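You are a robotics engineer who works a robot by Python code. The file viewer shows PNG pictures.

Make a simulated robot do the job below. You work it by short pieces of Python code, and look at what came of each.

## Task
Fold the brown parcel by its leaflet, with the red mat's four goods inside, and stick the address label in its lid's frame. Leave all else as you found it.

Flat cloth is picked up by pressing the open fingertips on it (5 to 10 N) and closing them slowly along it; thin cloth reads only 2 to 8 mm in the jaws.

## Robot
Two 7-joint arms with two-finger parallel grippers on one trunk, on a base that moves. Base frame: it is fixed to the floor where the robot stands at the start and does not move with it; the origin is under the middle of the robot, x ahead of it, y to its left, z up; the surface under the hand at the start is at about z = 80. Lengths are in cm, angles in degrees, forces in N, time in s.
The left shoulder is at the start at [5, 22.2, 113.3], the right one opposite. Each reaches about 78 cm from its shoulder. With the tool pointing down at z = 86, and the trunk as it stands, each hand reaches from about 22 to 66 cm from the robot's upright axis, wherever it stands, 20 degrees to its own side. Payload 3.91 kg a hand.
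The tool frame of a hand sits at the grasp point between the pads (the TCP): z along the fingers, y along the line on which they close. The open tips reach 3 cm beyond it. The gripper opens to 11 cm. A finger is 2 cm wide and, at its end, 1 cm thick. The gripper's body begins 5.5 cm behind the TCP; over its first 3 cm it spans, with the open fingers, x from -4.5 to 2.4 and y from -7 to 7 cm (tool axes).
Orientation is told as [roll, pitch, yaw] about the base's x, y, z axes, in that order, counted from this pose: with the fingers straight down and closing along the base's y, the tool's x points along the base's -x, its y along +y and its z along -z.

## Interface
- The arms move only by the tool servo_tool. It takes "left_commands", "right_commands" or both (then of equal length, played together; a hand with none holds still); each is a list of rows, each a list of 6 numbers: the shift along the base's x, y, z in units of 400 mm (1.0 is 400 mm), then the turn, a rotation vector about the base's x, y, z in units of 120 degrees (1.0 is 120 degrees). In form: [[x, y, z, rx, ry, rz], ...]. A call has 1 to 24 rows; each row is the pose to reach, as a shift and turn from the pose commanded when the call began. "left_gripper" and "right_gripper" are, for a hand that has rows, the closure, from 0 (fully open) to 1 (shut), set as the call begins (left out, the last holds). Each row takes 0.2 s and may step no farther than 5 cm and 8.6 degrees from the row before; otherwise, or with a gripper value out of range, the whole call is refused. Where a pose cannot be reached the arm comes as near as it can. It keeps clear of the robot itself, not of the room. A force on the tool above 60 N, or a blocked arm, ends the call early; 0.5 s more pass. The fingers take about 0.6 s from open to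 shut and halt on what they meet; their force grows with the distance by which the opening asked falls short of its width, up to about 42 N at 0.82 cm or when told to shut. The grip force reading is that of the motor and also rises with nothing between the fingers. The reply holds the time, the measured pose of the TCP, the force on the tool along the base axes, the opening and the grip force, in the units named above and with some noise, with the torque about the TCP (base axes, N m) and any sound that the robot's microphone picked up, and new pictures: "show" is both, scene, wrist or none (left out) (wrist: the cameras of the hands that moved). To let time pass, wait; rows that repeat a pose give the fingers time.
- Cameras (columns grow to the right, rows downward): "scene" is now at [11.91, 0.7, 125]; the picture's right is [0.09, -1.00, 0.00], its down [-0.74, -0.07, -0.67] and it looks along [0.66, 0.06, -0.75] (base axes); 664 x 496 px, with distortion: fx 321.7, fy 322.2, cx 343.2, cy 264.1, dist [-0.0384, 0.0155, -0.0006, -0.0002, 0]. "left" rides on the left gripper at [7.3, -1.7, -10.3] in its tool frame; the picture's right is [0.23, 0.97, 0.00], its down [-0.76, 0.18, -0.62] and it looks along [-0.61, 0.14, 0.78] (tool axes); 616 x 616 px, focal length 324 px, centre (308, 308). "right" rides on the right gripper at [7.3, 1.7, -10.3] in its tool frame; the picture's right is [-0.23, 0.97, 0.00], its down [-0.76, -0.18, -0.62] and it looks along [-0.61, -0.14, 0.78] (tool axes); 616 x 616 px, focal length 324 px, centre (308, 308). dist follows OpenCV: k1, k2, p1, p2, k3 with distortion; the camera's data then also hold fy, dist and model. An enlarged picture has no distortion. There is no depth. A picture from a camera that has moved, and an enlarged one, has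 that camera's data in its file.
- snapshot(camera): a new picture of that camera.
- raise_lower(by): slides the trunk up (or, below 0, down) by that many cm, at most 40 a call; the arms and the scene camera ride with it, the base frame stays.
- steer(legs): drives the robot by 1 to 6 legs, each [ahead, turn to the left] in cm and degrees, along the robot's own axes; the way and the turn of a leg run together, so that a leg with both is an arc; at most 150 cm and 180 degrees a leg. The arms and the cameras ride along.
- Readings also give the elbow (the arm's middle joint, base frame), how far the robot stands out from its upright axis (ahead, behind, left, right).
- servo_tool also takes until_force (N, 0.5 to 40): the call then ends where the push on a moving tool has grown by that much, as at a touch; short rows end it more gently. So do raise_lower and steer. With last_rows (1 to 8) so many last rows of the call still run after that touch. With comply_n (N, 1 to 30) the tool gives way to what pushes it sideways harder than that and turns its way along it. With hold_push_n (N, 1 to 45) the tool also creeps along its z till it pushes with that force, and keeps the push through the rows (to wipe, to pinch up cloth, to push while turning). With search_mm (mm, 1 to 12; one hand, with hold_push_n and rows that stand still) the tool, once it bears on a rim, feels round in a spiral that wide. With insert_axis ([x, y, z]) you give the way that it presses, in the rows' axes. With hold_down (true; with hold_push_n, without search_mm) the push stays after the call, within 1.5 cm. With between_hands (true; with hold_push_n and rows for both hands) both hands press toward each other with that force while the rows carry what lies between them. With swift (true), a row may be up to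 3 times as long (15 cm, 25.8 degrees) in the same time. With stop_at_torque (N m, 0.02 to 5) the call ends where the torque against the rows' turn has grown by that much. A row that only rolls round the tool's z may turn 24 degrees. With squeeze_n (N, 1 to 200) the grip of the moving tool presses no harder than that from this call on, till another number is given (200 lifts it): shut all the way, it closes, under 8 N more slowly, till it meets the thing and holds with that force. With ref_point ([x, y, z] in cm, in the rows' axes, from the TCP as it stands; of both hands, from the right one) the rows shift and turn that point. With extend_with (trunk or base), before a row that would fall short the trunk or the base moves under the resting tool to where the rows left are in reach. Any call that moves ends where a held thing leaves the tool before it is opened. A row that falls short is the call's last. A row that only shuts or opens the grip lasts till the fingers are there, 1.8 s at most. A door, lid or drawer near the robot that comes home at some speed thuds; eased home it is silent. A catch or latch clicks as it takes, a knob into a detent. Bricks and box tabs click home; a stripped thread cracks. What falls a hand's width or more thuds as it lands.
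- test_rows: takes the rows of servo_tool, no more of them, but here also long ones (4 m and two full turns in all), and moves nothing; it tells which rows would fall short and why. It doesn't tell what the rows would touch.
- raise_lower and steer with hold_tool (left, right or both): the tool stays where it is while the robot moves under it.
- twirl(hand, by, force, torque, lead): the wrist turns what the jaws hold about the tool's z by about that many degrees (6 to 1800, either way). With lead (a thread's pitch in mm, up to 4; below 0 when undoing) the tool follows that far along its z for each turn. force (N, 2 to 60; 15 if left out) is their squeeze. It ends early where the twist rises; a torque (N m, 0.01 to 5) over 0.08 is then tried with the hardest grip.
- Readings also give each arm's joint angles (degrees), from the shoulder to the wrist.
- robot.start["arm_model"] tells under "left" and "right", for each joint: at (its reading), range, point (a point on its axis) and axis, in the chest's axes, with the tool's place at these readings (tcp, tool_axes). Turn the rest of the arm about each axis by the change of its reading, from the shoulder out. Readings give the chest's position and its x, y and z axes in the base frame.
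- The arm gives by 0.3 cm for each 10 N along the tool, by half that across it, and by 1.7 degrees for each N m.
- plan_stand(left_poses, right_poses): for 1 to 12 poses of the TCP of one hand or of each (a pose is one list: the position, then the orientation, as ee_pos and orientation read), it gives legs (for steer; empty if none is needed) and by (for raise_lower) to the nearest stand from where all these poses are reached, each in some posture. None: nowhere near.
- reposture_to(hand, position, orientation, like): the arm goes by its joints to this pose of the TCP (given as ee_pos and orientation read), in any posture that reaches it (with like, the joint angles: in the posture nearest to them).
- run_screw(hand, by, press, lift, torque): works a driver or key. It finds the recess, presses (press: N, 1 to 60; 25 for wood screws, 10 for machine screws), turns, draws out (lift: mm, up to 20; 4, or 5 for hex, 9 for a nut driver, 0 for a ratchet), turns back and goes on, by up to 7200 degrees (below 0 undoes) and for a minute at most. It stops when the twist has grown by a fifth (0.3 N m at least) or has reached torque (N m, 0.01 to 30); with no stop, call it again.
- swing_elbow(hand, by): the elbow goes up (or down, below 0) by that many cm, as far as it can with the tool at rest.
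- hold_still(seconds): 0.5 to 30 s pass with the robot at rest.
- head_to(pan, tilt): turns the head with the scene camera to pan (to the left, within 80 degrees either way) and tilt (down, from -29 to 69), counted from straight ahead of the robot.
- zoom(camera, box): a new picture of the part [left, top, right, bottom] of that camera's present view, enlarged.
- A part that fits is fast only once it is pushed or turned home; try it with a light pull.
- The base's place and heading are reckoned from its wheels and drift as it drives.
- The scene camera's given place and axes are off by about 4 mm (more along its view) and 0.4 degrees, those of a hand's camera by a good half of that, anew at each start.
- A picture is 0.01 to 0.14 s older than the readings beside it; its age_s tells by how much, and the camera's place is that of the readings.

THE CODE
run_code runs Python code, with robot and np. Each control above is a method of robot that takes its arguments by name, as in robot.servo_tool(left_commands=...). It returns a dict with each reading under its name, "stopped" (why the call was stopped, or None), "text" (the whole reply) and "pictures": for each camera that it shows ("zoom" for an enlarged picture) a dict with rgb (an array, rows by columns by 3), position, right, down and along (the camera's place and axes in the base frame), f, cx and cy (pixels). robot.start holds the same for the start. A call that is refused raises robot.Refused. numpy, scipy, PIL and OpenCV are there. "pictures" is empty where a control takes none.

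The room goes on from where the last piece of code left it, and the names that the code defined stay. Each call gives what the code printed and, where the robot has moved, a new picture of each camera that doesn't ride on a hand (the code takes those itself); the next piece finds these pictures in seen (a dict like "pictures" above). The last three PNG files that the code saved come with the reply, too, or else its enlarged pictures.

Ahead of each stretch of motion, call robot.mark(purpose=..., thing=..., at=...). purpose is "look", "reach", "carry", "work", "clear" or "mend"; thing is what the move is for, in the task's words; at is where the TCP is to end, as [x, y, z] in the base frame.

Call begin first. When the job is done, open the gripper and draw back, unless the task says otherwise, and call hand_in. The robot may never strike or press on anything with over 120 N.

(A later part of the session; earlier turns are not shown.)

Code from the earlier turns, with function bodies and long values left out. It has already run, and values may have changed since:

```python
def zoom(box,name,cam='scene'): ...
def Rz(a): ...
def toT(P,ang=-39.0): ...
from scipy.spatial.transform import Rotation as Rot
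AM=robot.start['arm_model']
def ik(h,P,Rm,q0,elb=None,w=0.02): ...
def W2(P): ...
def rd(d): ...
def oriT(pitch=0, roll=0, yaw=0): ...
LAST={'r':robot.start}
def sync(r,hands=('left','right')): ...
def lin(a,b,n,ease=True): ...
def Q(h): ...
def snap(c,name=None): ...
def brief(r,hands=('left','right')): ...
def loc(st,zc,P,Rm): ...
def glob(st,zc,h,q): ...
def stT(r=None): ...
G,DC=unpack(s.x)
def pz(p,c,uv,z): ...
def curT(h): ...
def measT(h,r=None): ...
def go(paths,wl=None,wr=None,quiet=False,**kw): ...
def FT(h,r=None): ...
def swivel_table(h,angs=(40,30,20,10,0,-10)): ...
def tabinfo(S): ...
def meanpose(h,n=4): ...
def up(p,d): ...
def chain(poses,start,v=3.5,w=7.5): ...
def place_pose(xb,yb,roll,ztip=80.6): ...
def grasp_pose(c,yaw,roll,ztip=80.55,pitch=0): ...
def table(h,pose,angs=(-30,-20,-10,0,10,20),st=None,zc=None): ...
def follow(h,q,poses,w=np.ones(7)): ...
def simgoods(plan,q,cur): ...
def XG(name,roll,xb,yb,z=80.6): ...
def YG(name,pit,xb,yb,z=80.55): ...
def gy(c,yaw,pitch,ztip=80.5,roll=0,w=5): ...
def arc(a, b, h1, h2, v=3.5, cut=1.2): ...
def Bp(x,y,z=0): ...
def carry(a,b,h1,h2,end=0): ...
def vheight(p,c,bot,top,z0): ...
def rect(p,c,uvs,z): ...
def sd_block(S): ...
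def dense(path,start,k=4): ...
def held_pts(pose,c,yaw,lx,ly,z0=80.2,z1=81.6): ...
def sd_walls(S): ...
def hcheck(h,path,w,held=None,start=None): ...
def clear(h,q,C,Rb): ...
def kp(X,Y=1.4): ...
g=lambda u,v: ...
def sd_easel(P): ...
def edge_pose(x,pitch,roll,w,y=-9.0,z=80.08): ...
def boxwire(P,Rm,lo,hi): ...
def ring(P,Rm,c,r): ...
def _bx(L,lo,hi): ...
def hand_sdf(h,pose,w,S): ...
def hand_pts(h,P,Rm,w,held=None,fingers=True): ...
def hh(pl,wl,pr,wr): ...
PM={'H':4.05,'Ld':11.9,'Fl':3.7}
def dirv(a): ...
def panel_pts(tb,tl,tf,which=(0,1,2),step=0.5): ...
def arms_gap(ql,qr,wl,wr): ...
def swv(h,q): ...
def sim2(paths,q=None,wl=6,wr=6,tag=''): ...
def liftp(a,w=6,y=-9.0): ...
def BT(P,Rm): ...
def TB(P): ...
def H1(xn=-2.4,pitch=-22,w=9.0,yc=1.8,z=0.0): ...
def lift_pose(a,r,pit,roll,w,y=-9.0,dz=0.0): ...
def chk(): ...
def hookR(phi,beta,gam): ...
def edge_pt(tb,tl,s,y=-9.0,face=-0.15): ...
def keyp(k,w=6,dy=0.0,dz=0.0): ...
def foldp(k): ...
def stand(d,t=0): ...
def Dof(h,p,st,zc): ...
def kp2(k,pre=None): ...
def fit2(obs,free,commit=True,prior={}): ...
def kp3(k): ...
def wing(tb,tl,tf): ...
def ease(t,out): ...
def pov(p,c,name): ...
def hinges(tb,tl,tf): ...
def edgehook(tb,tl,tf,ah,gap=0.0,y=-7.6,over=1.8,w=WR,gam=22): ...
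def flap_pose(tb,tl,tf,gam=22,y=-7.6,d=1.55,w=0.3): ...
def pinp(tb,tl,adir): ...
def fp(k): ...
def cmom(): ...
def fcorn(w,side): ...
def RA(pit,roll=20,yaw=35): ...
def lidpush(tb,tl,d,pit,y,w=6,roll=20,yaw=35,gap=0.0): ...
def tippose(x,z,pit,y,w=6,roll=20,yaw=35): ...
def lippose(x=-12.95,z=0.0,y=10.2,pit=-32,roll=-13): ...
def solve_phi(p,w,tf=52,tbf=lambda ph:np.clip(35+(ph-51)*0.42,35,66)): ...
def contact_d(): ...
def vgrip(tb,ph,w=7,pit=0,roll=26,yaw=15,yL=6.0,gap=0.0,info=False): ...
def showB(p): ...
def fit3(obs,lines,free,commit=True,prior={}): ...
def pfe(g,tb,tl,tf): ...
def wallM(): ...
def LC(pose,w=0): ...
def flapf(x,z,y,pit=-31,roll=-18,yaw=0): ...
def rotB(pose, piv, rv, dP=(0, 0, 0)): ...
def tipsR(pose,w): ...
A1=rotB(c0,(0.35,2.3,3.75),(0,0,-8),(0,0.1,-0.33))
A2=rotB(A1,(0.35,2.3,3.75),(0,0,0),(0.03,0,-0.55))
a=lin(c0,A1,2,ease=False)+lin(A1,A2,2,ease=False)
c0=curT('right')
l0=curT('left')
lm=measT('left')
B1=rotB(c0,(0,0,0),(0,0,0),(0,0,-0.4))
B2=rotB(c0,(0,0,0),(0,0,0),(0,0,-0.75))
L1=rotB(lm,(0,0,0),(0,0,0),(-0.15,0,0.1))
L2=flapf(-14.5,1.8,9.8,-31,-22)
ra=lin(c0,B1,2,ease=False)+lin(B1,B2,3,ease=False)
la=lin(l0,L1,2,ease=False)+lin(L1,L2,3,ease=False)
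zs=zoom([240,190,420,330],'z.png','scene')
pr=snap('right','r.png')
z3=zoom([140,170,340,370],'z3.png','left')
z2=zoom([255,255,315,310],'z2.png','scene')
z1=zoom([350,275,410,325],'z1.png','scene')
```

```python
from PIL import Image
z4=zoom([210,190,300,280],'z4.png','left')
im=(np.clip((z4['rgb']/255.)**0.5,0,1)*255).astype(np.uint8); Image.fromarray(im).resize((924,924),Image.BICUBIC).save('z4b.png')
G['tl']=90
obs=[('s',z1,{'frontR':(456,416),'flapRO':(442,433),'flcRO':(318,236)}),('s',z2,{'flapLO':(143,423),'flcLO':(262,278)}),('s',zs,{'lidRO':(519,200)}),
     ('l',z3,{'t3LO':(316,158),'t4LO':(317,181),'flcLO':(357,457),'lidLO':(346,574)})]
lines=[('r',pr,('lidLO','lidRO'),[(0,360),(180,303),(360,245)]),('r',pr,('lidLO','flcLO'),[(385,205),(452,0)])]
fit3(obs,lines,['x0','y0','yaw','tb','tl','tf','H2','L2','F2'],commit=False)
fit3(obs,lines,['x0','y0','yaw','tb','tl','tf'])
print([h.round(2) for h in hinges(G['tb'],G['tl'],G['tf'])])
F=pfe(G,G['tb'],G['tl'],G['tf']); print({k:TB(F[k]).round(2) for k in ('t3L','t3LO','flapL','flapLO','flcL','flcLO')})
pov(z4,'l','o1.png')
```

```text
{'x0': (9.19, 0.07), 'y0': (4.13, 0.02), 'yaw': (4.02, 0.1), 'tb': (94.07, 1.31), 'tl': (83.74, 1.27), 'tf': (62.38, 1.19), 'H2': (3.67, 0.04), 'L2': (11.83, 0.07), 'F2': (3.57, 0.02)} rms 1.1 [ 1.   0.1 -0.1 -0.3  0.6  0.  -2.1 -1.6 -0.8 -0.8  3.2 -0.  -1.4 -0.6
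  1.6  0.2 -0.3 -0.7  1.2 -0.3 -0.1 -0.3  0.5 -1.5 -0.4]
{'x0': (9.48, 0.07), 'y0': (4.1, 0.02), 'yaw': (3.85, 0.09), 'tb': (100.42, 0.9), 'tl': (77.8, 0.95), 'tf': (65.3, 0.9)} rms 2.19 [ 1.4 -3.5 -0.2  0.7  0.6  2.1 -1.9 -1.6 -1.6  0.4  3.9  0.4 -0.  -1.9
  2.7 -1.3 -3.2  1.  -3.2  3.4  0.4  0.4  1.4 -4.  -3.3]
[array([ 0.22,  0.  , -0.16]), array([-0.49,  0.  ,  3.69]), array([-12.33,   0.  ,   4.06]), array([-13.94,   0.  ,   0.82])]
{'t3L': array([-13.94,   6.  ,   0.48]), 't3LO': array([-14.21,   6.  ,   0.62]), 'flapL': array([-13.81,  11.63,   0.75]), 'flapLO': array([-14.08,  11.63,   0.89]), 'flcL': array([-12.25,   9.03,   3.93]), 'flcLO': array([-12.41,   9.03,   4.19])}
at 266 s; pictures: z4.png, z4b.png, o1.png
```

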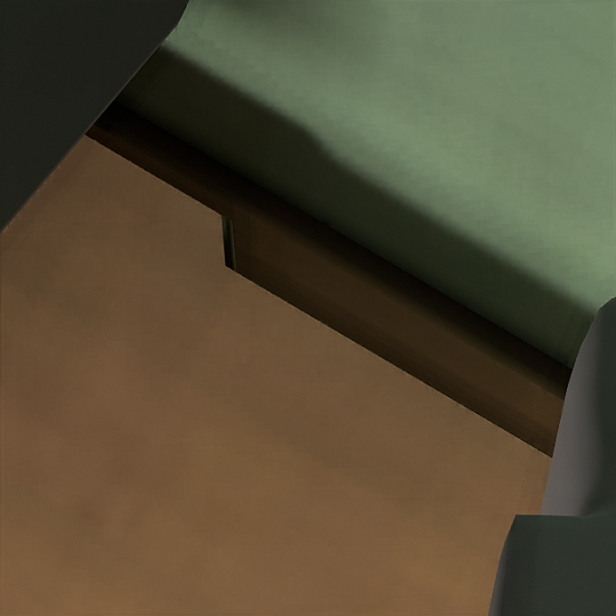

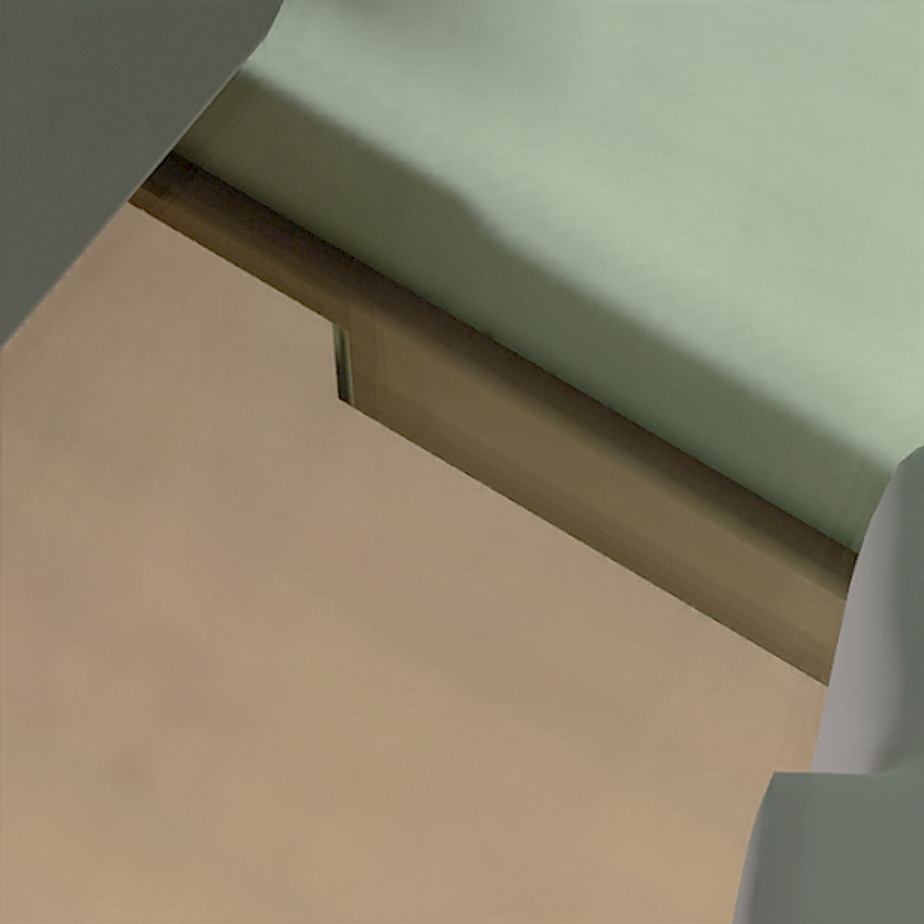

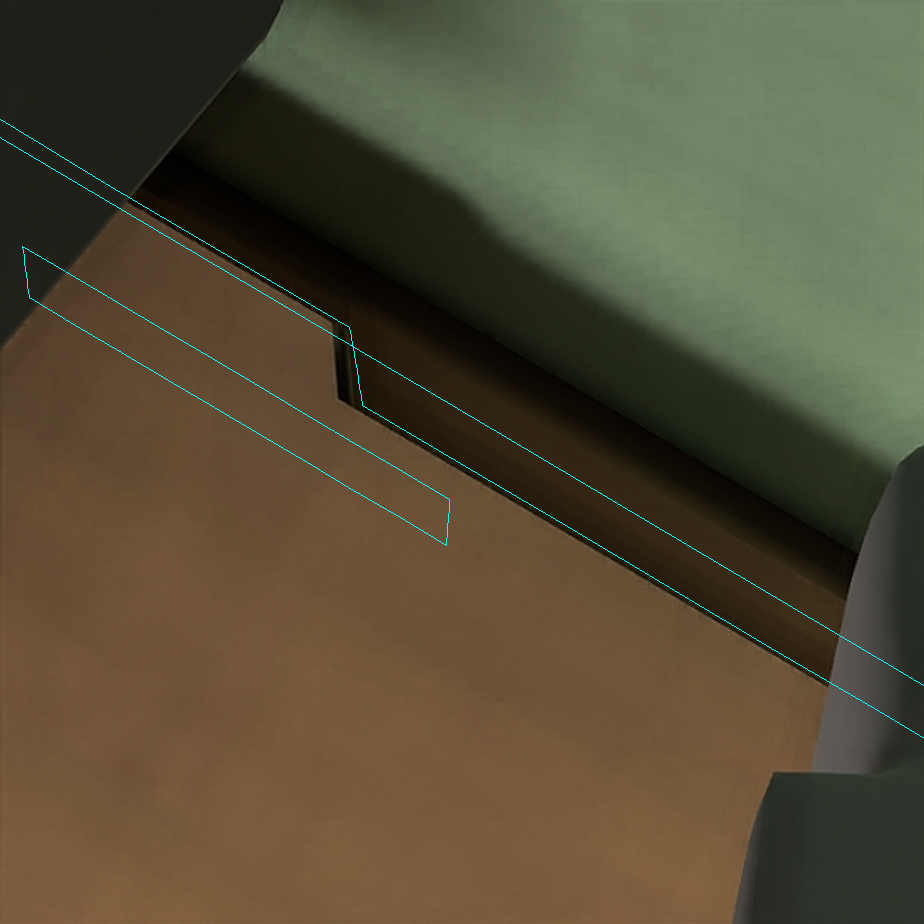

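```python
lines2=lines+[('l',z4,('frontL','frontR'),[(100,127),(566,398)])]
fit3(obs,lines2,['x0','y0','yaw','tb','tl','tf','H2','L2','F2'])
PM['H'],PM['Ld'],PM['Fl']=G['H2'],G['L2'],G['F2']
print([h.round(2) for h in hinges(G['tb'],G['tl'],G['tf'])])
def lv(pit,roll,yaw,w,xA=-12.0,yA=9.6,zB=3.72):
    Rm=oriT(pit,roll,yaw); A=fcorn(w,1)@Rm.T; B=fcorn(w,-1)@Rm.T; a_=A[A[:,0].argmax()]; b_=B[B[:,2].argmin()]
    P=np.array([xA-a_[0],yA-a_[1],zB-b_[2]])
    return BT(P,Rm),P+a_,P+b_,(P+A)[A[:,2].argmin()]
res=[]
for pit in (-31,-24,-17):
  for roll in (-22,-28,-34):
    for yaw in (-20,-10,0,10,20,30,40):
      for w in (4,5,6,7,8):
        p,a_,b_,lo=lv(pit,roll,yaw,w)
        if -11.1<b_[0]<-9 and lo[2]>(0.15 if lo[0]>-13.1 else -0.05) and a_[2]<1.6:
            S,rr_=hand_pts('left',p[0]-Rz(G['yaw'])@[1.8,0,-0.6],p[1],w); res.append((pit,roll,yaw,w,a_.round(1).tolist(),b_.round(1).tolist(),lo.round(1).tolist(),round((sd_block(S)-rr_).min(),1)))
for x in res: print(x)
```

```text
{'x0': (9.15, 0.03), 'y0': (4.13, 0.02), 'yaw': (4.05, 0.09), 'tb': (93.53, 0.81), 'tl': (84.29, 0.73), 'tf': (62.46, 1.18), 'H2': (3.67, 0.03), 'L2': (11.83, 0.07), 'F2': (3.57, 0.02)} rms 1.08 [ 1.   0.5 -0.1 -0.4  0.6 -0.1 -2.1 -1.6 -0.8 -0.8  3.2 -0.1 -1.4 -0.7
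  1.6  0.2 -0.4 -0.7  1.3 -0.3 -0.1 -0.3  0.4 -1.6 -0.4 -0.6  0.9]
[array([ 0.22,  0.  , -0.16]), array([-0.01,  0.  ,  3.5 ]), array([-11.83,   0.  ,   3.95]), array([-13.6 ,   0.  ,   0.85])]
(-31, -22, 30, 6, [-12.0, 9.6, 0.7], [-10.8, 4.1, 3.7], [-13.7, 8.8, -0.0], np.float64(0.5))
(-31, -22, 40, 4, [-12.0, 9.6, 1.5], [-11.0, 5.8, 3.7], [-13.6, 8.5, 1.0], np.float64(1.0))
(-31, -22, 40, 5, [-12.0, 9.6, 1.0], [-10.5, 5.2, 3.7], [-13.6, 8.5, 0.4], np.float64(1.0))
(-31, -28, 40, 4, [-12.0, 9.6, 1.2], [-11.0, 6.0, 3.7], [-13.6, 8.5, 0.7], np.float64(1.4))
(-31, -28, 40, 5, [-12.0, 9.6, 0.5], [-10.5, 5.5, 3.7], [-13.6, 8.5, 0.0], np.float64(1.4))
(-31, -34, 40, 4, [-12.0, 9.6, 0.9], [-9.8, 7.8, 3.7], [-12.7, 10.2, 0.4], np.float64(1.8))
(-24, -22, 30, 6, [-12.0, 9.6, 0.9], [-10.8, 4.1, 3.7], [-13.8, 8.9, 0.3], np.float64(0.8))
(-24, -22, 40, 5, [-12.0, 9.6, 1.1], [-10.4, 5.1, 3.7], [-13.7, 8.6, 0.7], np.float64(1.3))
(-24, -22, 40, 6, [-12.0, 9.6, 0.6], [-9.8, 4.5, 3.7], [-13.7, 8.6, 0.2], np.float64(1.4))
(-24, -28, 40, 4, [-12.0, 9.6, 1.3], [-9.6, 7.4, 3.7], [-12.3, 9.9, 1.0], np.float64(1.6))
(-24, -28, 40, 5, [-12.0, 9.6, 0.7], [-9.0, 6.8, 3.7], [-12.3, 9.9, 0.4], np.float64(1.6))
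(-24, -34, 40, 4, [-12.0, 9.6, 1.1], [-9.6, 7.6, 3.7], [-12.3, 9.9, 0.7], np.float64(1.8))
(-17, -22, 30, 6, [-12.0, 9.6, 1.0], [-10.7, 4.0, 3.7], [-13.9, 9.0, 0.7], np.float64(1.1))
(-17, -22, 30, 7, [-12.0, 9.6, 0.6], [-10.2, 3.2, 3.7], [-13.9, 9.0, 0.2], np.float64(1.4))
(-17, -28, 30, 4, [-12.0, 9.6, 1.5], [-10.1, 6.8, 3.7], [-12.3, 10.0, 1.2], np.float64(0.9))
(-17, -28, 30, 5, [-12.0, 9.6, 1.0], [-9.6, 6.1, 3.7], [-12.3, 10.0, 0.7], np.float64(1.0))
(-17, -28, 30, 6, [-12.0, 9.6, 0.5], [-9.1, 5.4, 3.7], [-12.3, 10.0, 0.2], np.float64(1.1))
(-17, -28, 40, 4, [-12.0, 9.6, 1.6], [-9.5, 7.2, 3.7], [-12.4, 9.9, 1.3], np.float64(1.7))
(-17, -34, 30, 4, [-12.0, 9.6, 1.3], [-10.1, 7.0, 3.7], [-12.3, 10.0, 0.9], np.float64(1.1))
(-17, -34, 30, 5, [-12.0, 9.6, 0.7], [-9.6, 6.4, 3.7], [-12.3, 10.0, 0.3], np.float64(1.1))
(-17, -34, 40, 4, [-12.0, 9.6, 1.3], [-9.5, 7.4, 3.7], [-12.4, 9.9, 1.0], np.float64(1.8))
at 266 s; pictures: none, as the robot has not moved
```

```python
LP,a_,b_,lo=lv(-26,-28,40,4,xA=-12.0,yA=9.6,zB=3.72); print(a_.round(2),b_.round(2),lo.round(2))
sh=lambda p,d:(p[0]+Rz(G['yaw'])@np.array(d,float),p[1])
Lpre=sh(LP,(-2.1,0.1,0.8)); Lin=sh(LP,(0.3,0,0.55))
l0=curT('left'); mid=lin(l0,Lpre,2,ease=False)[0]; mid=sh(mid,(-0.2,0.5,0.4))
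la=chain([mid,Lpre],l0,v=2,w=7.5)+lin(Lpre,Lin,4,ease=False)
q,m,gap=sim2({'left':la},wl=4,wr=5.5); print(len(la))
S=panel_pts(G['tb'],G['tl'],G['tf'],which=(1,2),step=0.25)
for p in [l0]+la:
    H,rr_=hand_pts('left',p[0],p[1],4)
    print(TB(p[0]).round(1),'block %.2f'%(sd_block(H)-rr_).min(),'parcel %.2f'%hand_sdf('left',p,4,S).min(),'low %.2f'%TB(H[rr_==0])[:,2].min())
```

```text
[-12.     9.6    1.25] [-9.65  7.39  3.72] [-12.33   9.91   0.9 ]
 {} gap 5.9  {'left': (8, 0)} {'l': ([-2, 3, -5, 114, 29, -84, 48], 'sw2')}
10
[-16.9  11.1   3.5] block 1.90 parcel 1.04 low -0.41
[-16.6  10.9   4. ] block 1.79 parcel 0.99 low -0.04
[-16.3  10.8   4.5] block 1.68 parcel 1.06 low 0.37
[-16.1  10.6   5. ] block 1.57 parcel 1.20 low 0.82
[-15.7  10.1   5.2] block 1.20 parcel 0.85 low 1.03
[-15.3   9.6   5.4] block 1.19 parcel 0.56 low 1.29
[-14.9   9.2   5.6] block 1.43 parcel 0.55 low 1.58
[-14.3   9.1   5.6] block 1.81 parcel 0.46 low 1.52
[-13.7   9.1   5.5] block 2.22 parcel 0.01 low 1.46
[-13.1   9.1   5.5] block 2.61 parcel -0.31 low 1.39
[-12.5   9.1   5.4] block 3.07 parcel -0.48 low 1.33
at 266 s; pictures: none, as the robot has not moved
```

```python
for pit,roll,yaw,yA in [(-26,-32,38,9.8),(-24,-32,38,10.0),(-24,-35,36,10.0),(-22,-32,36,10.0)]:
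    LP,a_,b_,lo=lv(pit,roll,yaw,4,xA=-12.0,yA=yA,zB=3.72); print(a_.round(2),b_.round(2),lo.round(2),TB(fcorn(4,-1)@LP[1].T+LP[0]).round(1).tolist())
    Lpre=sh(LP,(-2.1,0.1,0.8)); Lin=sh(LP,(0.3,0,0.55))
    la=chain([Lpre,Lin],l0,v=2,w=7.5)
    q,m,gap=sim2({'left':la},wl=4,wr=5.5); hcheck('left',la,4)
```

```text
[-12.    9.8   1.1] [-9.75  7.67  3.72] [-12.32  10.1    0.73] [[-9.8, 7.7, 3.7], [-9.4, 7.4, 4.1], [-9.4, 7.3, 4.6], [-11.1, 6.3, 3.8], [-10.8, 6.0, 4.2], [-10.7, 6.0, 4.7]]
 {} gap 6.7  {'left': (8, 0)} {'l': ([-3, 3, -3, 112, 34, -83, 44], 'sw3')}
left hand: block 1.1 walls 0.1
[-12.    10.     1.16] [-9.72  7.83  3.72] [-12.32  10.31   0.8 ] [[-9.7, 7.8, 3.7], [-9.4, 7.5, 4.1], [-9.3, 7.5, 4.6], [-11.1, 6.5, 3.8], [-10.8, 6.2, 4.2], [-10.7, 6.2, 4.7]]
 {} gap 6.6  {'left': (8, 0)} {'l': ([-1, 2, -2, 111, 34, -86, 44], 'sw2')}
left hand: block 1.2 walls 0.1
[-12.    10.     1.04] [-9.82  7.87  3.72] [-12.31  10.3    0.66] [[-9.8, 7.9, 3.7], [-9.5, 7.6, 4.1], [-9.4, 7.6, 4.6], [-11.2, 6.6, 3.8], [-10.9, 6.3, 4.2], [-10.9, 6.3, 4.8]]
 {} gap 6.9  {'left': (8, 0)} {'l': ([-1, 2, 0, 110, 38, -86, 41], 'sw3')}
left hand: block 1.2 walls 0.1
[-12.    10.     1.22] [-9.79  7.69  3.72] [-12.31  10.32   0.87] [[-9.8, 7.7, 3.7], [-9.5, 7.4, 4.1], [-9.4, 7.3, 4.6], [-11.2, 6.4, 3.8], [-10.9, 6.1, 4.2], [-10.8, 6.1, 4.7]]
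 {} gap 6.3  {'left': (8, 0)} {'l': ([0, 2, -1, 110, 34, -89, 41], 'sw2')}
left hand: block 1.1 walls 0.1
at 266 s; pictures: none, as the robot has not moved
```

```python
LP,a_,b_,lo=lv(-26,-30,39,4,xA=-12.0,yA=9.9,zB=3.72); print(a_.round(2),b_.round(2),lo.round(2))
Lpre=sh(LP,(-2.1,0.1,0.8)); Lin=sh(LP,(0.3,0,0.55))
q={h:Q(h) for h in ('left','right')}
for p in chain([Lpre,Lin],l0,v=2,w=7.5):
    q,m,gap=sim2({'left':[p]},q=q,wl=4,wr=5.5)
```

```text
[-12.     9.9    1.17] [-9.7   7.73  3.72] [-12.32  10.21   0.81]
 {} gap 9.5  {'left': (8, 3)} {'l': ([-13, 8, -7, 121, 26, -75, 15], 'sw9')}
 {} gap 9.1  {'left': (8, 1)} {'l': ([-12, 6, -5, 120, 27, -78, 20], 'sw6')}
 {} gap 8.9  {'left': (8, 0)} {'l': ([-10, 5, -5, 120, 28, -80, 26], 'sw5')}
 {} gap 8.7  {'left': (8, 0)} {'l': ([-9, 4, -4, 119, 29, -82, 33], 'sw4')}
 {} gap 8.4  {'left': (8, 0)} {'l': ([-8, 4, -4, 118, 31, -83, 39], 'sw4')}
 {} gap 7.9  {'left': (8, 0)} {'l': ([-7, 3, -3, 118, 32, -84, 46], 'sw3')}
 {} gap 7.2  {'left': (8, 1)} {'l': ([-5, 3, -3, 115, 32, -84, 46], 'sw3')}
 {} gap 6.5  {'left': (8, 1)} {'l': ([-2, 3, -4, 113, 32, -84, 46], 'sw3')}
at 266 s; pictures: none, as the robot has not moved
```

```python
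print(table('left',l0,(0,5,10,15,20,25,30,35)))
print(table('left',Lpre,(0,5,10,15,20,25,30,35)))
print(table('left',Lin,(0,5,10,15,20,25,30,35)))
swivel_table('left',(10,12,15,18,20,25))
```

```text
0:bl2.2(trunk)  5:bl2.2(trunk)  10:bl2.2  15:bl2.2  20:ha0.9  25:ha-0.6  30:ha-2.0  35:ha-3.2
0:ha5.0(trunk)  5:ha4.2  10:ha2.8  15:ha1.2  20:ha-0.4  25:ha-2.0  30:ha-3.7  35:ha-5.4
0:ha5.4(trunk)  5:ha4.0  10:ha2.5  15:ha1.0  20:ha-0.5  25:ha-2.2  30:ha-3.8  35:ha-5.4
10 [-14.   9.  -7. 121.  25. -73.   9.] [-47.   18.3  93.2] {'handle': 3.8, 'block': 2.2, 'table': 4.4}
12 [-14.  11.  -8. 121.  26. -72.  10.] [-47.   19.2  93.3] {'handle': 3.2, 'block': 2.2, 'table': 4.4}
15 [-14.  13. -10. 121.  26. -71.  13.] [-47.   20.4  93.5] {'wall': 5.1, 'handle': 2.3, 'block': 2.2, 'table': 4.4}
18 [-13.  16. -12. 121.  27. -69.  15.] [-47.   21.7  93.7] {'wall': 3.8, 'handle': 1.4, 'block': 2.2, 'table': 4.4}
20 [-13.  18. -13. 121.  27. -69.  17.] [-46.9  22.5  93.9] {'wall': 3.0, 'handle': 0.9, 'block': 2.2, 'table': 4.4}
25 [-12.  22. -16. 121.  28. -67.  21.] [-46.7  24.6  94.5] {'wall': 0.9, 'handle': -0.6, 'block': 2.2, 'table': 4.4}
at 266 s; pictures: none, as the robot has not moved
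```

```python
robot.mark(purpose='reach',thing="the parcel's front flap",at=list(W2(Lpre[0])))
r=robot.swing_elbow(hand='left',by=0.3); LAST['r']=r; brief(r); print(swv('left',Q('left')))
l0=curT('left'); print(np.linalg.norm(l0[0]-measT('left')[0]))
mid=sh(lin(l0,Lpre,5,ease=False)[0],(-0.2,0.3,0.6))
la=[mid]+chain([Lpre],mid,v=2,w=8)+lin(Lpre,Lin,4,ease=False)
q,m,gap=sim2({'left':la},wl=4,wr=5.5); print(m['lhandle']); hcheck('left',la,4)
```

```text
left T [-8.61 14.17 83.91] o [-25.3, -28.5, -21.9] F [-0.1  0.6  0.4] w 0.0 g 30.7 q [-14.0, 11.0, -8.0, 122.0, 26.0, -72.0, 11.0] elb [-48.  19.  93.]
right T [ 9.33  8.57 85.71] o [26.5, -17.6, -25.2] F [ 1.1 -1.8 12.4] w 5.51 g 1.4 q [32.0, -9.0, -26.0, 70.0, 23.0, -75.0, 22.0] elb [-15. -19.  98.]
stopped None t 266.1 []
12.693820069571348
0.24945402329595026
 {} gap 6.5  {'left': (8, 0)} {'l': ([-2, 3, -4, 113, 32, -84, 46], 'sw3')}
3.61537497923241
left hand: block 1.2 walls 0.1
at 266 s; pictures: scene
```

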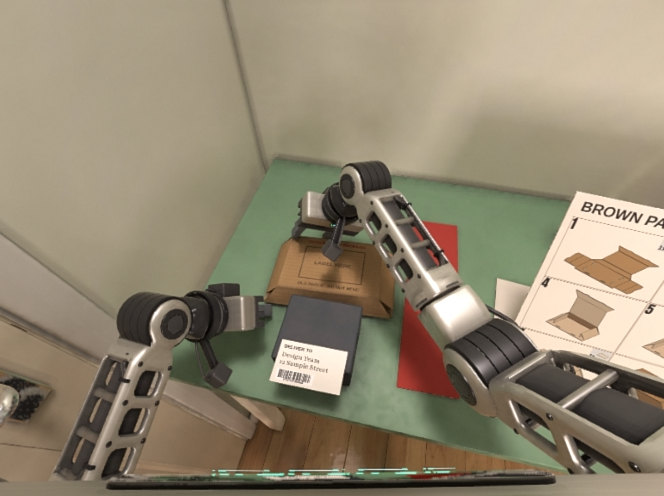

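```python
print(LAST['r']['text'][-600:])
r=robot.swing_elbow(hand='left',by=0.65); LAST['r']=r; brief(r); print(swv('left',Q('left')))
sync(r,('left',)); l0=curT('left')
mid=sh(lin(l0,Lpre,5,ease=False)[0],(-0.2,0.3,0.6))
la=[mid]+chain([Lpre],mid,v=2,w=8)+lin(Lpre,Lin,4,ease=False)
q,m,gap=sim2({'left':la},wl=4,wr=5.5); print(m['lhandle']); hcheck('left',la,4)
```

```text
w: [45.21, 24.95, 93.42]
right_ee_pos: [82.64, -19.21, 85.71]
right_orientation: [26.5, -17.6, -25.2]
right_wrist_force: [-0.3, -2.1, 12.4]
right_moment: [0.2, -0.02, 0.21]
right_gripper_width: 5.51
right_grasp_force: 1.4
right_joint angles: [31.5, -8.6, -25.6, 69.7, 23.2, -74.9, 21.9]
right_elbow: [45.96, -25.12, 98.2]
trunk travel left (down, up): [-46.3, 1.9]
robot x, y, heading: [33.93, -0.65, -26.2]
stands out: [55.2, 29.3, 33.2, 29.3]
chest position: [33.58, -0.29, 122.16]
chest axes: [[0.8977, -0.4406, 0.001], [0.4406, 0.8977, 0.0002], [-0.001, 0.0002, 1.0]]
head pan, tilt: [-0.1, 55.0]
left T [-8.6  14.19 83.91] o [-25.3, -28.5, -21.9] F [ 0.5 -0.3  0.7] w 0.0 g 31.5 q [-14.0, 13.0, -10.0, 122.0, 26.0, -71.0, 13.0] elb [-47.  20.  94.]
right T [ 9.33  8.57 85.7 ] o [26.5, -17.5, -25.2] F [ 1.7 -1.3 12.6] w 5.51 g 1.7 q [32.0, -9.0, -26.0, 70.0, 23.0, -75.0, 22.0] elb [-15. -19.  98.]
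stopped None t 266.6 []
15.143330479279857
 {'lhandle': 2.9} gap 6.5  {'left': (8, 0)} {'l': ([-2, 3, -4, 113, 32, -84, 46], 'sw3')}
2.8719376864140793
left hand: block 1.3 walls 0.1
at 267 s; pictures: scene
```

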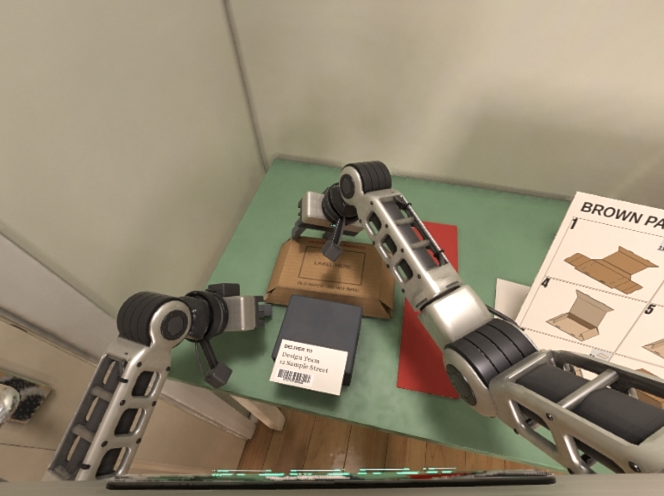

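```python
F1=flapf(-13.5,1.85,9.3,-28,-21); F2=flapf(-11.6,1.65,9.2,-28,-21)
la=[F1]+lin(F1,F2,4,ease=False)
q,m,gap=sim2({'left':la},wl=0,wr=5.5); hcheck('left',la,0); print(LC(F2)[:,2].min())
assert m['lhandle']>0.8
robot.mark(purpose='work',thing="fold the parcel's front flap in, step 6",at=list(W2(F2[0])))
r=go({'left':la}); print(FT('left')); wallM(); print(LC(measT('left')).round(2)[1],tipsR(measT('right'),5.5)[0][3])
zs=zoom([240,190,420,330],'z.png','scene'); z3=zoom([120,140,340,360],'z3.png','left');z1=zoom([350,275,410,325],'z1.png','scene')
```

```text
{'lhandle': 1.6, 'lblock': 2.2} gap 7.4  {'left': (8, 8)} {'l': ([-5, 12, -12, 115, 26, -76, 13], 'sw13')}
left hand: block 2.3 walls 0.0
0.37844269386283713
left T [-5.73 13.45 83.76] o [-23.2, -25.7, -24.4] F [-6.1 -0.8  0.3] w 0.0 g 31.7 q [-6.0, 12.0, -12.0, 116.0, 25.0, -76.0, 14.0] elb [-43.  20.  93.]
stopped None t 268.1 ['heard: click, click']
(array([-6.05, -0.79,  0.3 ]), array([-0.015,  0.13 , -0.05 ]))
Fbox [ 3.  -0.6 12.4] M back 17.1 lidhinge 3.3 front -146.4
[-11.96   9.01   1.59] [-0.6, 8.09, 3.7]
at 268 s; pictures: scene, z.png, z3.png, z1.png
```

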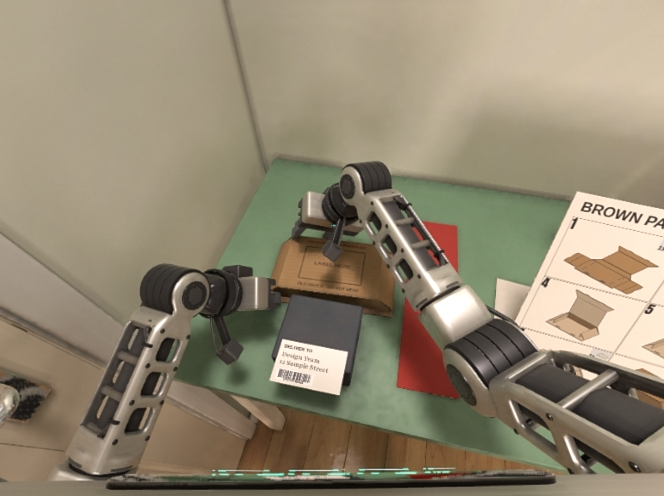

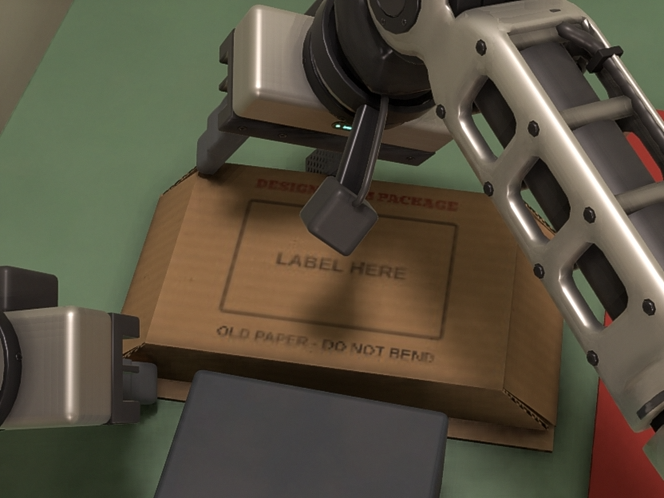

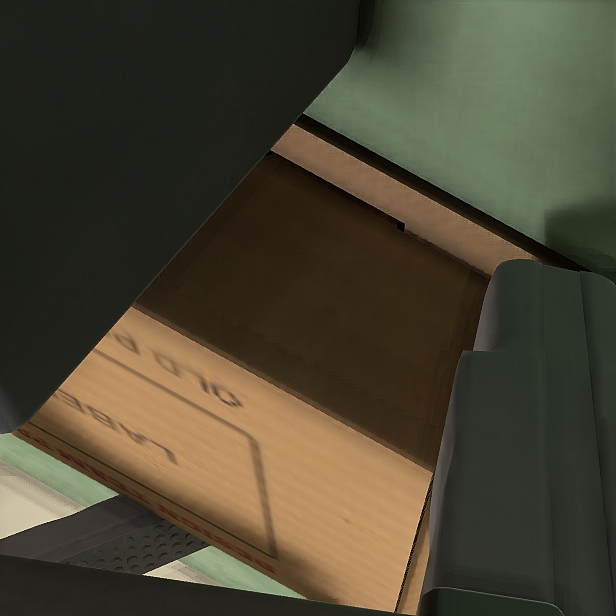

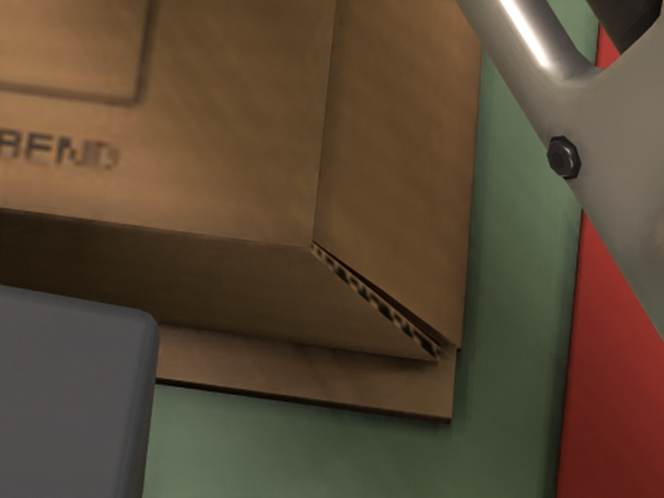

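```python
zl=zoom([255,325,365,410],'zl.png','scene')
print(toT([0,0,0]), stT(), AM['right']['range'], AM['left']['range'])
import os; print([f for f in os.listdir('.') if f.endswith('.png')])
```

```text
[-66.98662512 -28.50950814   0.        ] ((np.float64(-40.735690150905306), np.float64(-7.599345230310038), np.float64(12.857740952988916)), np.float64(122.19)) [[-66.0, 170.0], [-23.0, 147.0], [-147.0, 147.0], [2.0, 144.0], [-164.0, 164.0], [-115.0, 115.0], [-172.0, 172.0]] [[-66.0, 170.0], [-23.0, 147.0], [-147.0, 147.0], [2.0, 144.0], [-164.0, 164.0], [-115.0, 115.0], [-172.0, 172.0]]
['o3.png', 'r.png', 't.png', 'z4b.png', 't0.png', 'l9.png', 's.png', 'h.png', 'z0.png', 's11.png', 'z3.png', 'z1.png', 'o1.png', 'l.png', 'z.png', 'e.png', 't2.png', 'z4.png', 's9.png', 'r9.png', 'zr.png', 'left.png', 'o2.png', 'z2.png', 'r10.png', 'zl.png', 't1.png', 'right.png']
at 268 s; pictures: zl.png
```

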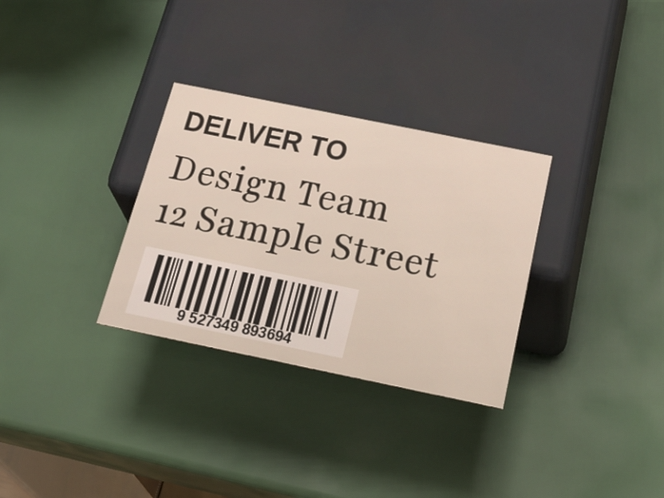

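```python
LB=np.array([pz(zl,'s',uv,87.25) for uv in [(174,83),(552,156),(503,408),(96,323)]]); print(LB.round(2), np.linalg.norm(np.diff(np.vstack([LB,LB[:1]]),axis=0),axis=1).round(2))
print('block front top edge',[np.round(pz(zl,'s',uv,87.2),2) for uv in [(112,184),(535,268),(570,274)]],'bottom',np.round(pz(zl,'s',(563,355),80.03),2))
FR=np.array([pz(zs,'s',uv,84.02) for uv in [(248,200),(458,224),(443,339),(221,312)]]); print(FR.round(2),TB(FR).round(2), np.linalg.norm(np.diff(np.vstack([FR,FR[:1]]),axis=0),axis=1).round(2))
def oriH(psi,alpha,cam_side):
    # level pinch: fingers point along azimuth psi, alpha below level; cam_side=+1: camera to the right of the pointing way
    z=np.array([np.cos(np.radians(psi))*np.cos(np.radians(alpha)),np.sin(np.radians(psi))*np.cos(np.radians(alpha)),-np.sin(np.radians(alpha))])
    x=cam_side*np.array([np.sin(np.radians(psi)),-np.cos(np.radians(psi)),0]); return np.c_[x,np.cross(z,x),z]
def ikA(h,Pl,Rl,a):
    sg=1 if h=='left' else -1
    sh_=np.array(AM[h]['point'][1]); w=Pl-Rl[:,2]*19; D=np.linalg.norm(w-sh_); ax=(w-sh_)/D
    if D>58.4 or D<19: return []
    L1_,L2=29.8,28.9; x=(L1_**2-L2**2+D*D)/(2*D); rr=np.sqrt(L1_**2-x*x)
    dn=np.array([0,0,-1.])+ax*ax[2]; dn/=np.linalg.norm(dn); out=np.cross(ax,dn)
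    if out[1]*sg<0: out=-out
    E=sh_+ax*x+rr*(dn*np.cos(np.radians(a))+out*np.sin(np.radians(a))); res=[]
    for q5,q6 in ((0,-60),(90,-60),(-90,-60),(0,60)):
      for q7 in (0,110,-110):
        q,e,ea,pts=ik(h,Pl,Rl,np.array([10,10,-a,90,q5,q6,q7],float),E,w=0.05)
        if e<0.15 and ea<0.5 and np.linalg.norm(pts[3]-E)<1.5 and not any(np.abs(q-r_).max()<8 for r_ in res): res.append(q)
    return res
import time; t0=time.time()
st,zc=stT()
for psi in (90,70):
  for cam_side in (1,-1):
    for nm,P,al in (('pick',(-18.4,-2.6,87.25),0),('place',(2.2,-1.3,86.2),12)):
        Rm=oriH(psi,al,cam_side)
        for a in (20,):
            for q in ikA('right',*loc(st,zc,P,Rm),a):
                print(psi,cam_side,nm,a,q.round(0),glob(st,zc,'right',q)[2].round(0),{k:v for k,v in rd(clear('right',q,np.array([st[0],st[1],zc]),Rz(st[2]))).items() if v<4})
print(time.time()-t0)
```

```text
[[-13.67   7.36  87.25]
 [-13.46  -2.61  87.25]
 [-19.63  -2.74  87.25]
 [-19.85   7.24  87.25]] [9.97 6.18 9.99 6.18]
block front top edge [array([-16.53,   8.04,  87.2 ]), array([-16.28,  -2.78,  87.2 ]), array([-16.24,  -3.65,  87.2 ])] bottom [-16.32  -3.63  80.03]
[[ 6.57  9.85 84.02]
 [ 7.44 -1.68 84.02]
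 [ 0.13 -2.22 84.02]
 [-0.74  9.15 84.02]] [[-2.18  5.88  3.68]
 [-2.12 -5.67  3.68]
 [-9.45 -5.7   3.68]
 [-9.52  5.71  3.68]] [11.56  7.33 11.41  7.34]
90 1 pick 20 [-24.  22. -26. 108. -69.  47. -19.] [-38. -41.  96.] {'table': 0.7}
90 1 pick 20 [-24.  22. -26. 108. 111. -47. 161.] [-38. -41.  96.] {'table': 0.7}
90 1 place 20 [  9.  13. -17.  82. -87.  63.   3.] [-24. -33.  94.] {'easel': -1.2, 'table': 0.9}
90 -1 pick 20 [-24.  22. -26. 108. 111. -47. -19.] [-38. -41.  96.] {'table': 0.7}
90 -1 pick 20 [-24.  22. -26. 108. -69.  47. 161.] [-38. -41.  96.] {'table': 0.7}
90 -1 place 20 [  9.  13. -17.  82.  93. -63.   3.] [-24. -33.  94.] {'easel': -1.2, 'table': 0.9}
70 1 pick 20 [-20.  36. -50. 112.   4.  18. -89.] [-34. -45.  98.] {'table': 0.7}
70 1 place 20 [ -1.  15. -21.  94. -94.  37.  13.] [-28. -34.  93.] {'easel': 1.9, 'block': 1.8, 'table': 0.9}
70 1 place 20 [  -1.   15.  -21.   94.   86.  -37. -167.] [-28. -34.  93.] {'easel': 1.9, 'block': 1.8, 'table': 0.9}
70 -1 pick 20 [-20.  36. -50. 111.   4.  18.  91.] [-34. -45.  98.] {'table': 0.7}
70 -1 place 20 [ -1.  15. -21.  94.  86. -37.  13.] [-28. -34.  93.] {'easel': 1.9, 'block': 3.1, 'table': 0.9}
70 -1 place 20 [  -1.   15.  -21.   94.  -94.   37. -167.] [-28. -34.  93.] {'easel': 1.9, 'block': 3.1, 'table': 0.9}
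8.715481281280518
at 268 s; pictures: none, as the robot has not moved
```

```python
t0=time.time()
for psi in (-45,):
  for cam_side in (1,-1):
    for nm,P,al,ps_ in (('pre',(-22.5,10,87.25),0,psi),('pick',(-19.3,6.7,87.25),0,psi),('place',(0.4,8.4,86.0),10,psi+3)):
        Rm=oriH(ps_,al,cam_side)
        for a in (10,20,30):
            for q in ikA('left',*loc(st,zc,P,Rm),a):
                if q[5]<0: print(psi,cam_side,nm,a,q.round(0),'mg %.0f'%(q[1]+0.42*q[0]-0.5),glob(st,zc,'left',q)[2].round(0),{k:v for k,v in rd(clear('left',q,np.array([st[0],st[1],zc]),Rz(st[2]))).items() if v<4})
print(time.time()-t0)
```

```text
-45 1 pre 10 [-34. -21.  31. 112.  91. -95. -18.] mg -36 [-53.   3.  98.] {'wall': 2.7, 'table': 1.6}
-45 1 pre 20 [-38. -14.  24. 112.  96. -87. -18.] mg -30 [-56.   5.  98.] {'wall': 2.7, 'table': 1.6}
-45 1 pre 30 [-41.  -6.  18. 112. 102. -79. -20.] mg -24 [-58.   9.  99.] {'wall': 2.7, 'table': 1.6}
-45 1 pick 10 [-40.  -4.   9. 112. 100. -69. -19.] mg -21 [-57.  10.  98.] {'table': 0.7}
-45 1 pick 20 [-40.   4.   3. 112. 106. -61. -21.] mg -13 [-59.  14.  98.] {'table': 0.7}
-45 1 pick 30 [-40.  12.  -3. 112. 114. -53. -25.] mg -5 [-59.  17.  99.] {'table': 0.7}
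-45 1 place 10 [ -5.   7.  -8.  93.  85. -47.   6.] mg 5 [-42.  18.  93.] {'handle': 3.2, 'block': 0.3, 'table': 0.5}
-45 1 place 20 [ -3.  14. -15.  93.  92. -39.   6.] mg 12 [-42.  22.  93.] {'wall': 3.6, 'handle': 0.6, 'block': 0.3, 'table': 0.5}
-45 1 place 30 [ -1.  21. -23.  93.  99. -32.   5.] mg 20 [-42.  25.  94.] {'wall': 0.3, 'handle': -2.1, 'block': 0.3, 'table': 0.5}
-45 -1 pre 10 [-34. -21.  31. 112.  91. -95. 162.] mg -36 [-53.   3.  98.] {'wall': 2.7, 'table': 3.0}
-45 -1 pre 20 [-38. -14.  24. 112.  96. -87. 162.] mg -30 [-56.   5.  98.] {'wall': 2.7, 'table': 3.0}
-45 -1 pre 30 [-41.  -6.  18. 112. 102. -79. 160.] mg -24 [-58.   9.  99.] {'wall': 2.7, 'table': 3.0}
-45 -1 pick 10 [-40.  -4.   9. 112. 100. -69. 161.] mg -21 [-57.  10.  98.] {'table': 0.7}
-45 -1 pick 20 [-40.   4.   3. 112. 106. -61. 159.] mg -13 [-59.  14.  98.] {'table': 0.7}
-45 -1 pick 30 [-40.  12.  -3. 112. 114. -53. 155.] mg -5 [-59.  17.  99.] {'table': 0.7}
23.15371322631836
at 268 s; pictures: none, as the robot has not moved
```

```python
def ikS(h,pose,a,st,zc,seed):
    Pl,Rl=loc(st,zc,*pose); sg=1 if h=='left' else -1
    sh_=np.array(AM[h]['point'][1]); w=Pl-Rl[:,2]*19; D=np.linalg.norm(w-sh_); ax=(w-sh_)/D
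    if D>58.4: return None
    x=(29.8**2-28.9**2+D*D)/(2*D); rr=np.sqrt(29.8**2-x*x)
    dn=np.array([0,0,-1.])+ax*ax[2]; dn/=np.linalg.norm(dn); out=np.cross(ax,dn)
    if out[1]*sg<0: out=-out
    E=sh_+ax*x+rr*(dn*np.cos(np.radians(a))+out*np.sin(np.radians(a)))
    q,e,ea,pts=ik(h,Pl,Rl,np.array(seed,float),E,w=0.05)
    return q if e<0.15 and ea<0.5 else None
def rowS(h,pose,a,st,zc,seed):
    q=ikS(h,pose,a,st,zc,seed)
    if q is None: return '--'
    return '%s mg%.0f %s'%(q.round().astype(int).tolist(),q[1]+0.42*q[0]-0.5,{k:v for k,v in rd(clear(h,q,np.array([st[0],st[1],zc]),Rz(st[2]))).items() if v<3.5})
for d,t in ((-10,0),(-15,0),(-15,-10),(-18,-8)):
    s_=stand(d,t); print(d,t,np.round(s_,1))
    for nm,P,al,ps_ in (('pre',(-22.8,9.6,87.25),0,-42),('pick',(-19.3,6.7,87.25),0,-42),('place',(0.4,8.4,86.0),10,-39)):
        for a in (15,25,35):
            print('  ',nm,a,rowS('left',(np.array(P),oriH(ps_,al,1)),a,s_,zc,[-10,5,-5,105,95,-60,-10]))
```

```text
-10 0 [-50.5  -9.8  12.9]
   pre 15 [-28, 2, 10, 105, 102, -65, -13] mg-10 {'table': 2.2}
   pre 25 [-29, 10, 4, 105, 109, -57, -15] mg-3 {'table': 2.2}
   pre 35 [-29, 18, -2, 105, 117, -50, -19] mg5 {'table': 2.2}
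   pick 15 [-23, 9, -2, 103, 105, -51, -13] mg-2 {'table': 0.7}
   pick 25 [-22, 16, -9, 103, 114, -44, -17] mg6 {'table': 0.7}
   pick 35 [-21, 24, -16, 103, 125, -37, -23] mg15 {'wall': 3.1, 'table': 0.7}
   place 15 [14, 8, -14, 72, 92, -41, 3] mg14 {'block': -0.0, 'table': 0.5}
   place 25 [16, 14, -22, 72, 101, -35, 2] mg20 {'handle': 1.3, 'block': -0.0, 'table': 0.5}
   place 35 [19, 19, -31, 72, 112, -29, -1] mg26 {'wall': 1.7, 'handle': -1.1, 'block': -0.0, 'table': 0.5}
-15 0 [-55.4 -10.9  12.9]
   pre 15 [-19, 6, 6, 99, 103, -60, -10] mg-2 {'table': 2.2}
   pre 25 [-19, 14, -1, 99, 111, -53, -13] mg5 {'table': 2.2}
   pre 35 [-19, 21, -7, 99, 120, -46, -17] mg13 {'table': 2.2}
   pick 15 [-14, 10, -4, 96, 105, -50, -10] mg3 {'table': 0.7}
   pick 25 [-13, 17, -11, 96, 114, -43, -14] mg11 {'table': 0.7}
   pick 35 [-11, 24, -19, 96, 125, -36, -20] mg19 {'wall': 3.2, 'table': 0.7}
   place 15 [25, 6, -15, 57, 98, -42, -4] mg16 {'block': -0.0, 'table': 0.5}
   place 25 [27, 11, -24, 57, 108, -38, -5] mg21 {'handle': 1.7, 'block': -0.0, 'table': 0.5}
   place 35 [29, 15, -33, 57, 119, -33, -9] mg27 {'handle': -0.3, 'block': -0.0, 'table': 0.5}
-15 -10 [-55.6  -9.7   2.9]
   pre 15 [-26, -1, 18, 104, 102, -63, -12] mg-12 {'table': 2.2}
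   pre 25 [-28, 6, 11, 104, 110, -55, -15] mg-6 {'table': 2.2}
   pre 35 [-29, 14, 5, 104, 118, -48, -19] mg1 {'table': 2.2}
   pick 15 [-22, 5, 6, 102, 105, -51, -12] mg-5 {'table': 0.7}
   pick 25 [-23, 13, 0, 102, 114, -43, -16] mg3 {'table': 0.7}
   pick 35 [-22, 21, -7, 102, 125, -36, -22] mg11 {'wall': 2.9, 'table': 0.7}
   place 15 [15, 11, -4, 69, 93, -41, 2] mg16 {'block': -0.0, 'table': 0.5}
   place 25 [16, 16, -13, 69, 103, -36, 1] mg22 {'handle': 1.4, 'block': -0.0, 'table': 0.5}
   place 35 [18, 21, -22, 69, 114, -30, -3] mg28 {'wall': 2.0, 'handle': -0.9, 'block': -0.0, 'table': 0.5}
-18 -8 [-58.5 -10.4   4.9]
   pre 15 [-20, 4, 13, 100, 103, -59, -10] mg-5 {'table': 2.2}
   pre 25 [-21, 11, 6, 100, 111, -52, -13] mg2 {'table': 2.2}
   pre 35 [-21, 19, 0, 100, 120, -45, -17] mg9 {'table': 2.2}
   pick 15 [-15, 8, 3, 97, 105, -49, -11] mg1 {'table': 0.7}
   pick 25 [-15, 15, -4, 97, 114, -42, -14] mg8 {'table': 0.7}
   pick 35 [-14, 22, -11, 97, 126, -36, -20] mg16 {'wall': 2.8, 'table': 0.7}
   place 15 [24, 9, -8, 57, 98, -42, -4] mg19 {'block': -0.0, 'table': 0.5}
   place 25 [25, 14, -17, 57, 108, -37, -5] mg24 {'handle': 1.5, 'block': -0.0, 'table': 0.5}
   place 35 [27, 18, -26, 57, 119, -33, -9] mg29 {'handle': -0.5, 'block': -0.0, 'table': 0.5}
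at 268 s; pictures: none, as the robot has not moved
```

```python
for d,t in ((-10,0),(-15,0),(-15,10),(-19,0)):
    s_=stand(d,t); print(d,t,np.round(s_,1))
    for nm,P,al,ps_ in (('pre',(-21.3,-6.6,87.25),0,61),('pick',(-18.9,-2.2,87.25),0,61),('place',(1.4,-1.1,86.0),11,64)):
        for a in (5,15,25):
            print('  ',nm,a,rowS('right',(np.array(P),oriH(ps_,al,-1)),a,s_,zc,[0,10,-15,100,105,-45,-10]))
```

```text
-10 0 [-50.5  -9.8  12.9]
   pre 5 [-30, 16, -22, 109, 124, -26, -35] mg3 {'table': 0.7}
   pre 15 [-27, 23, -29, 109, 143, -20, -50] mg12 {'table': 0.7}
   pre 25 [-23, 28, -35, 109, 163, -17, -66] mg18 {'table': 0.7}
   pick 5 [-20, 16, -31, 105, 128, -18, -37] mg7 {'table': 0.7}
   pick 15 [-16, 22, -39, 105, 158, -13, -61] mg15 {'table': 0.7}
   pick 25 [-15, 23, -40, 105, 163, -12, -66] mg16 {'table': 0.7}
   place 5 [11, 2, -11, 76, 81, -41, 8] mg6 {'easel': 3.4, 'block': 1.8, 'table': 0.6}
   place 15 [13, 7, -19, 76, 88, -35, 8] mg12 {'easel': 3.4, 'block': 1.8, 'table': 0.6}
   place 25 [15, 13, -28, 76, 96, -28, 8] mg19 {'easel': 3.4, 'block': 1.8, 'table': 0.6}
-15 0 [-55.4 -10.9  12.9]
   pre 5 [-23, 10, -18, 105, 111, -30, -21] mg0 {'table': 0.7}
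   pre 15 [-20, 18, -25, 105, 124, -23, -30] mg9 {'table': 0.7}
   pre 25 [-16, 25, -32, 105, 146, -17, -47] mg17 {'table': 0.7}
   pick 5 [-14, 10, -26, 99, 112, -22, -21] mg4 {'table': 0.7}
   pick 15 [-10, 16, -33, 99, 130, -16, -33] mg12 {'table': 0.7}
   pick 25 [-5, 22, -41, 99, 163, -11, -61] mg20 {'table': 0.7}
   place 5 [22, 0, -10, 61, 86, -42, 1] mg9 {'easel': 3.4, 'block': 1.8, 'table': 0.6}
   place 15 [23, 5, -19, 61, 94, -36, 1] mg14 {'easel': 3.4, 'block': 1.8, 'table': 0.6}
   place 25 [25, 10, -28, 61, 104, -31, 0] mg20 {'easel': 3.4, 'block': 1.8, 'table': 0.6}
-15 10 [-55.  -12.2  22.9]
   pre 5 [-31, 10, -12, 109, 120, -27, -31] mg-4 {'table': 0.7}
   pre 15 [-28, 17, -19, 109, 138, -20, -45] mg5 {'table': 0.7}
   pre 25 [-26, 24, -25, 109, 163, -16, -65] mg13 {'table': 0.7}
   pick 5 [-21, 11, -20, 104, 123, -19, -32] mg1 {'table': 0.7}
   pick 15 [-18, 18, -27, 104, 150, -13, -53] mg10 {'table': 0.7}
   pick 25 [-16, 20, -30, 104, 163, -12, -65] mg13 {'table': 0.7}
   place 5 [13, 4, -1, 73, 82, -41, 6] mg9 {'easel': 3.4, 'block': 1.8, 'table': 0.6}
   place 15 [14, 9, -10, 73, 89, -35, 7] mg15 {'easel': 3.4, 'block': 1.8, 'table': 0.6}
   place 25 [15, 15, -18, 73, 98, -29, 7] mg21 {'easel': 3.4, 'block': 1.8, 'table': 0.6}
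-19 0 [-59.3 -11.8  12.9]
   pre 5 [-17, 8, -16, 100, 106, -32, -15] mg0 {'table': 0.7}
   pre 15 [-14, 15, -23, 100, 117, -25, -21] mg8 {'table': 0.7}
   pre 25 [-10, 21, -30, 100, 135, -19, -34] mg17 {'table': 0.7}
   pick 5 [-8, 7, -23, 93, 107, -26, -15] mg3 {'table': 0.7}
   pick 15 [-5, 13, -30, 93, 121, -19, -23] mg11 {'table': 0.7}
   pick 25 [-1, 19, -39, 93, 145, -13, -42] mg18 {'table': 0.7}
   place 5 [32, -1, -10, 45, 92, -42, -7] mg12 {'easel': 3.4, 'block': 1.8, 'table': 0.6}
   place 15 [33, 2, -19, 45, 102, -38, -8] mg16 {'easel': 3.4, 'block': 1.8, 'table': 0.6}
   place 25 [34, 6, -28, 45, 112, -35, -10] mg20 {'easel': 3.4, 'block': 1.8, 'table': 0.6}
at 268 s; pictures: none, as the robot has not moved
```

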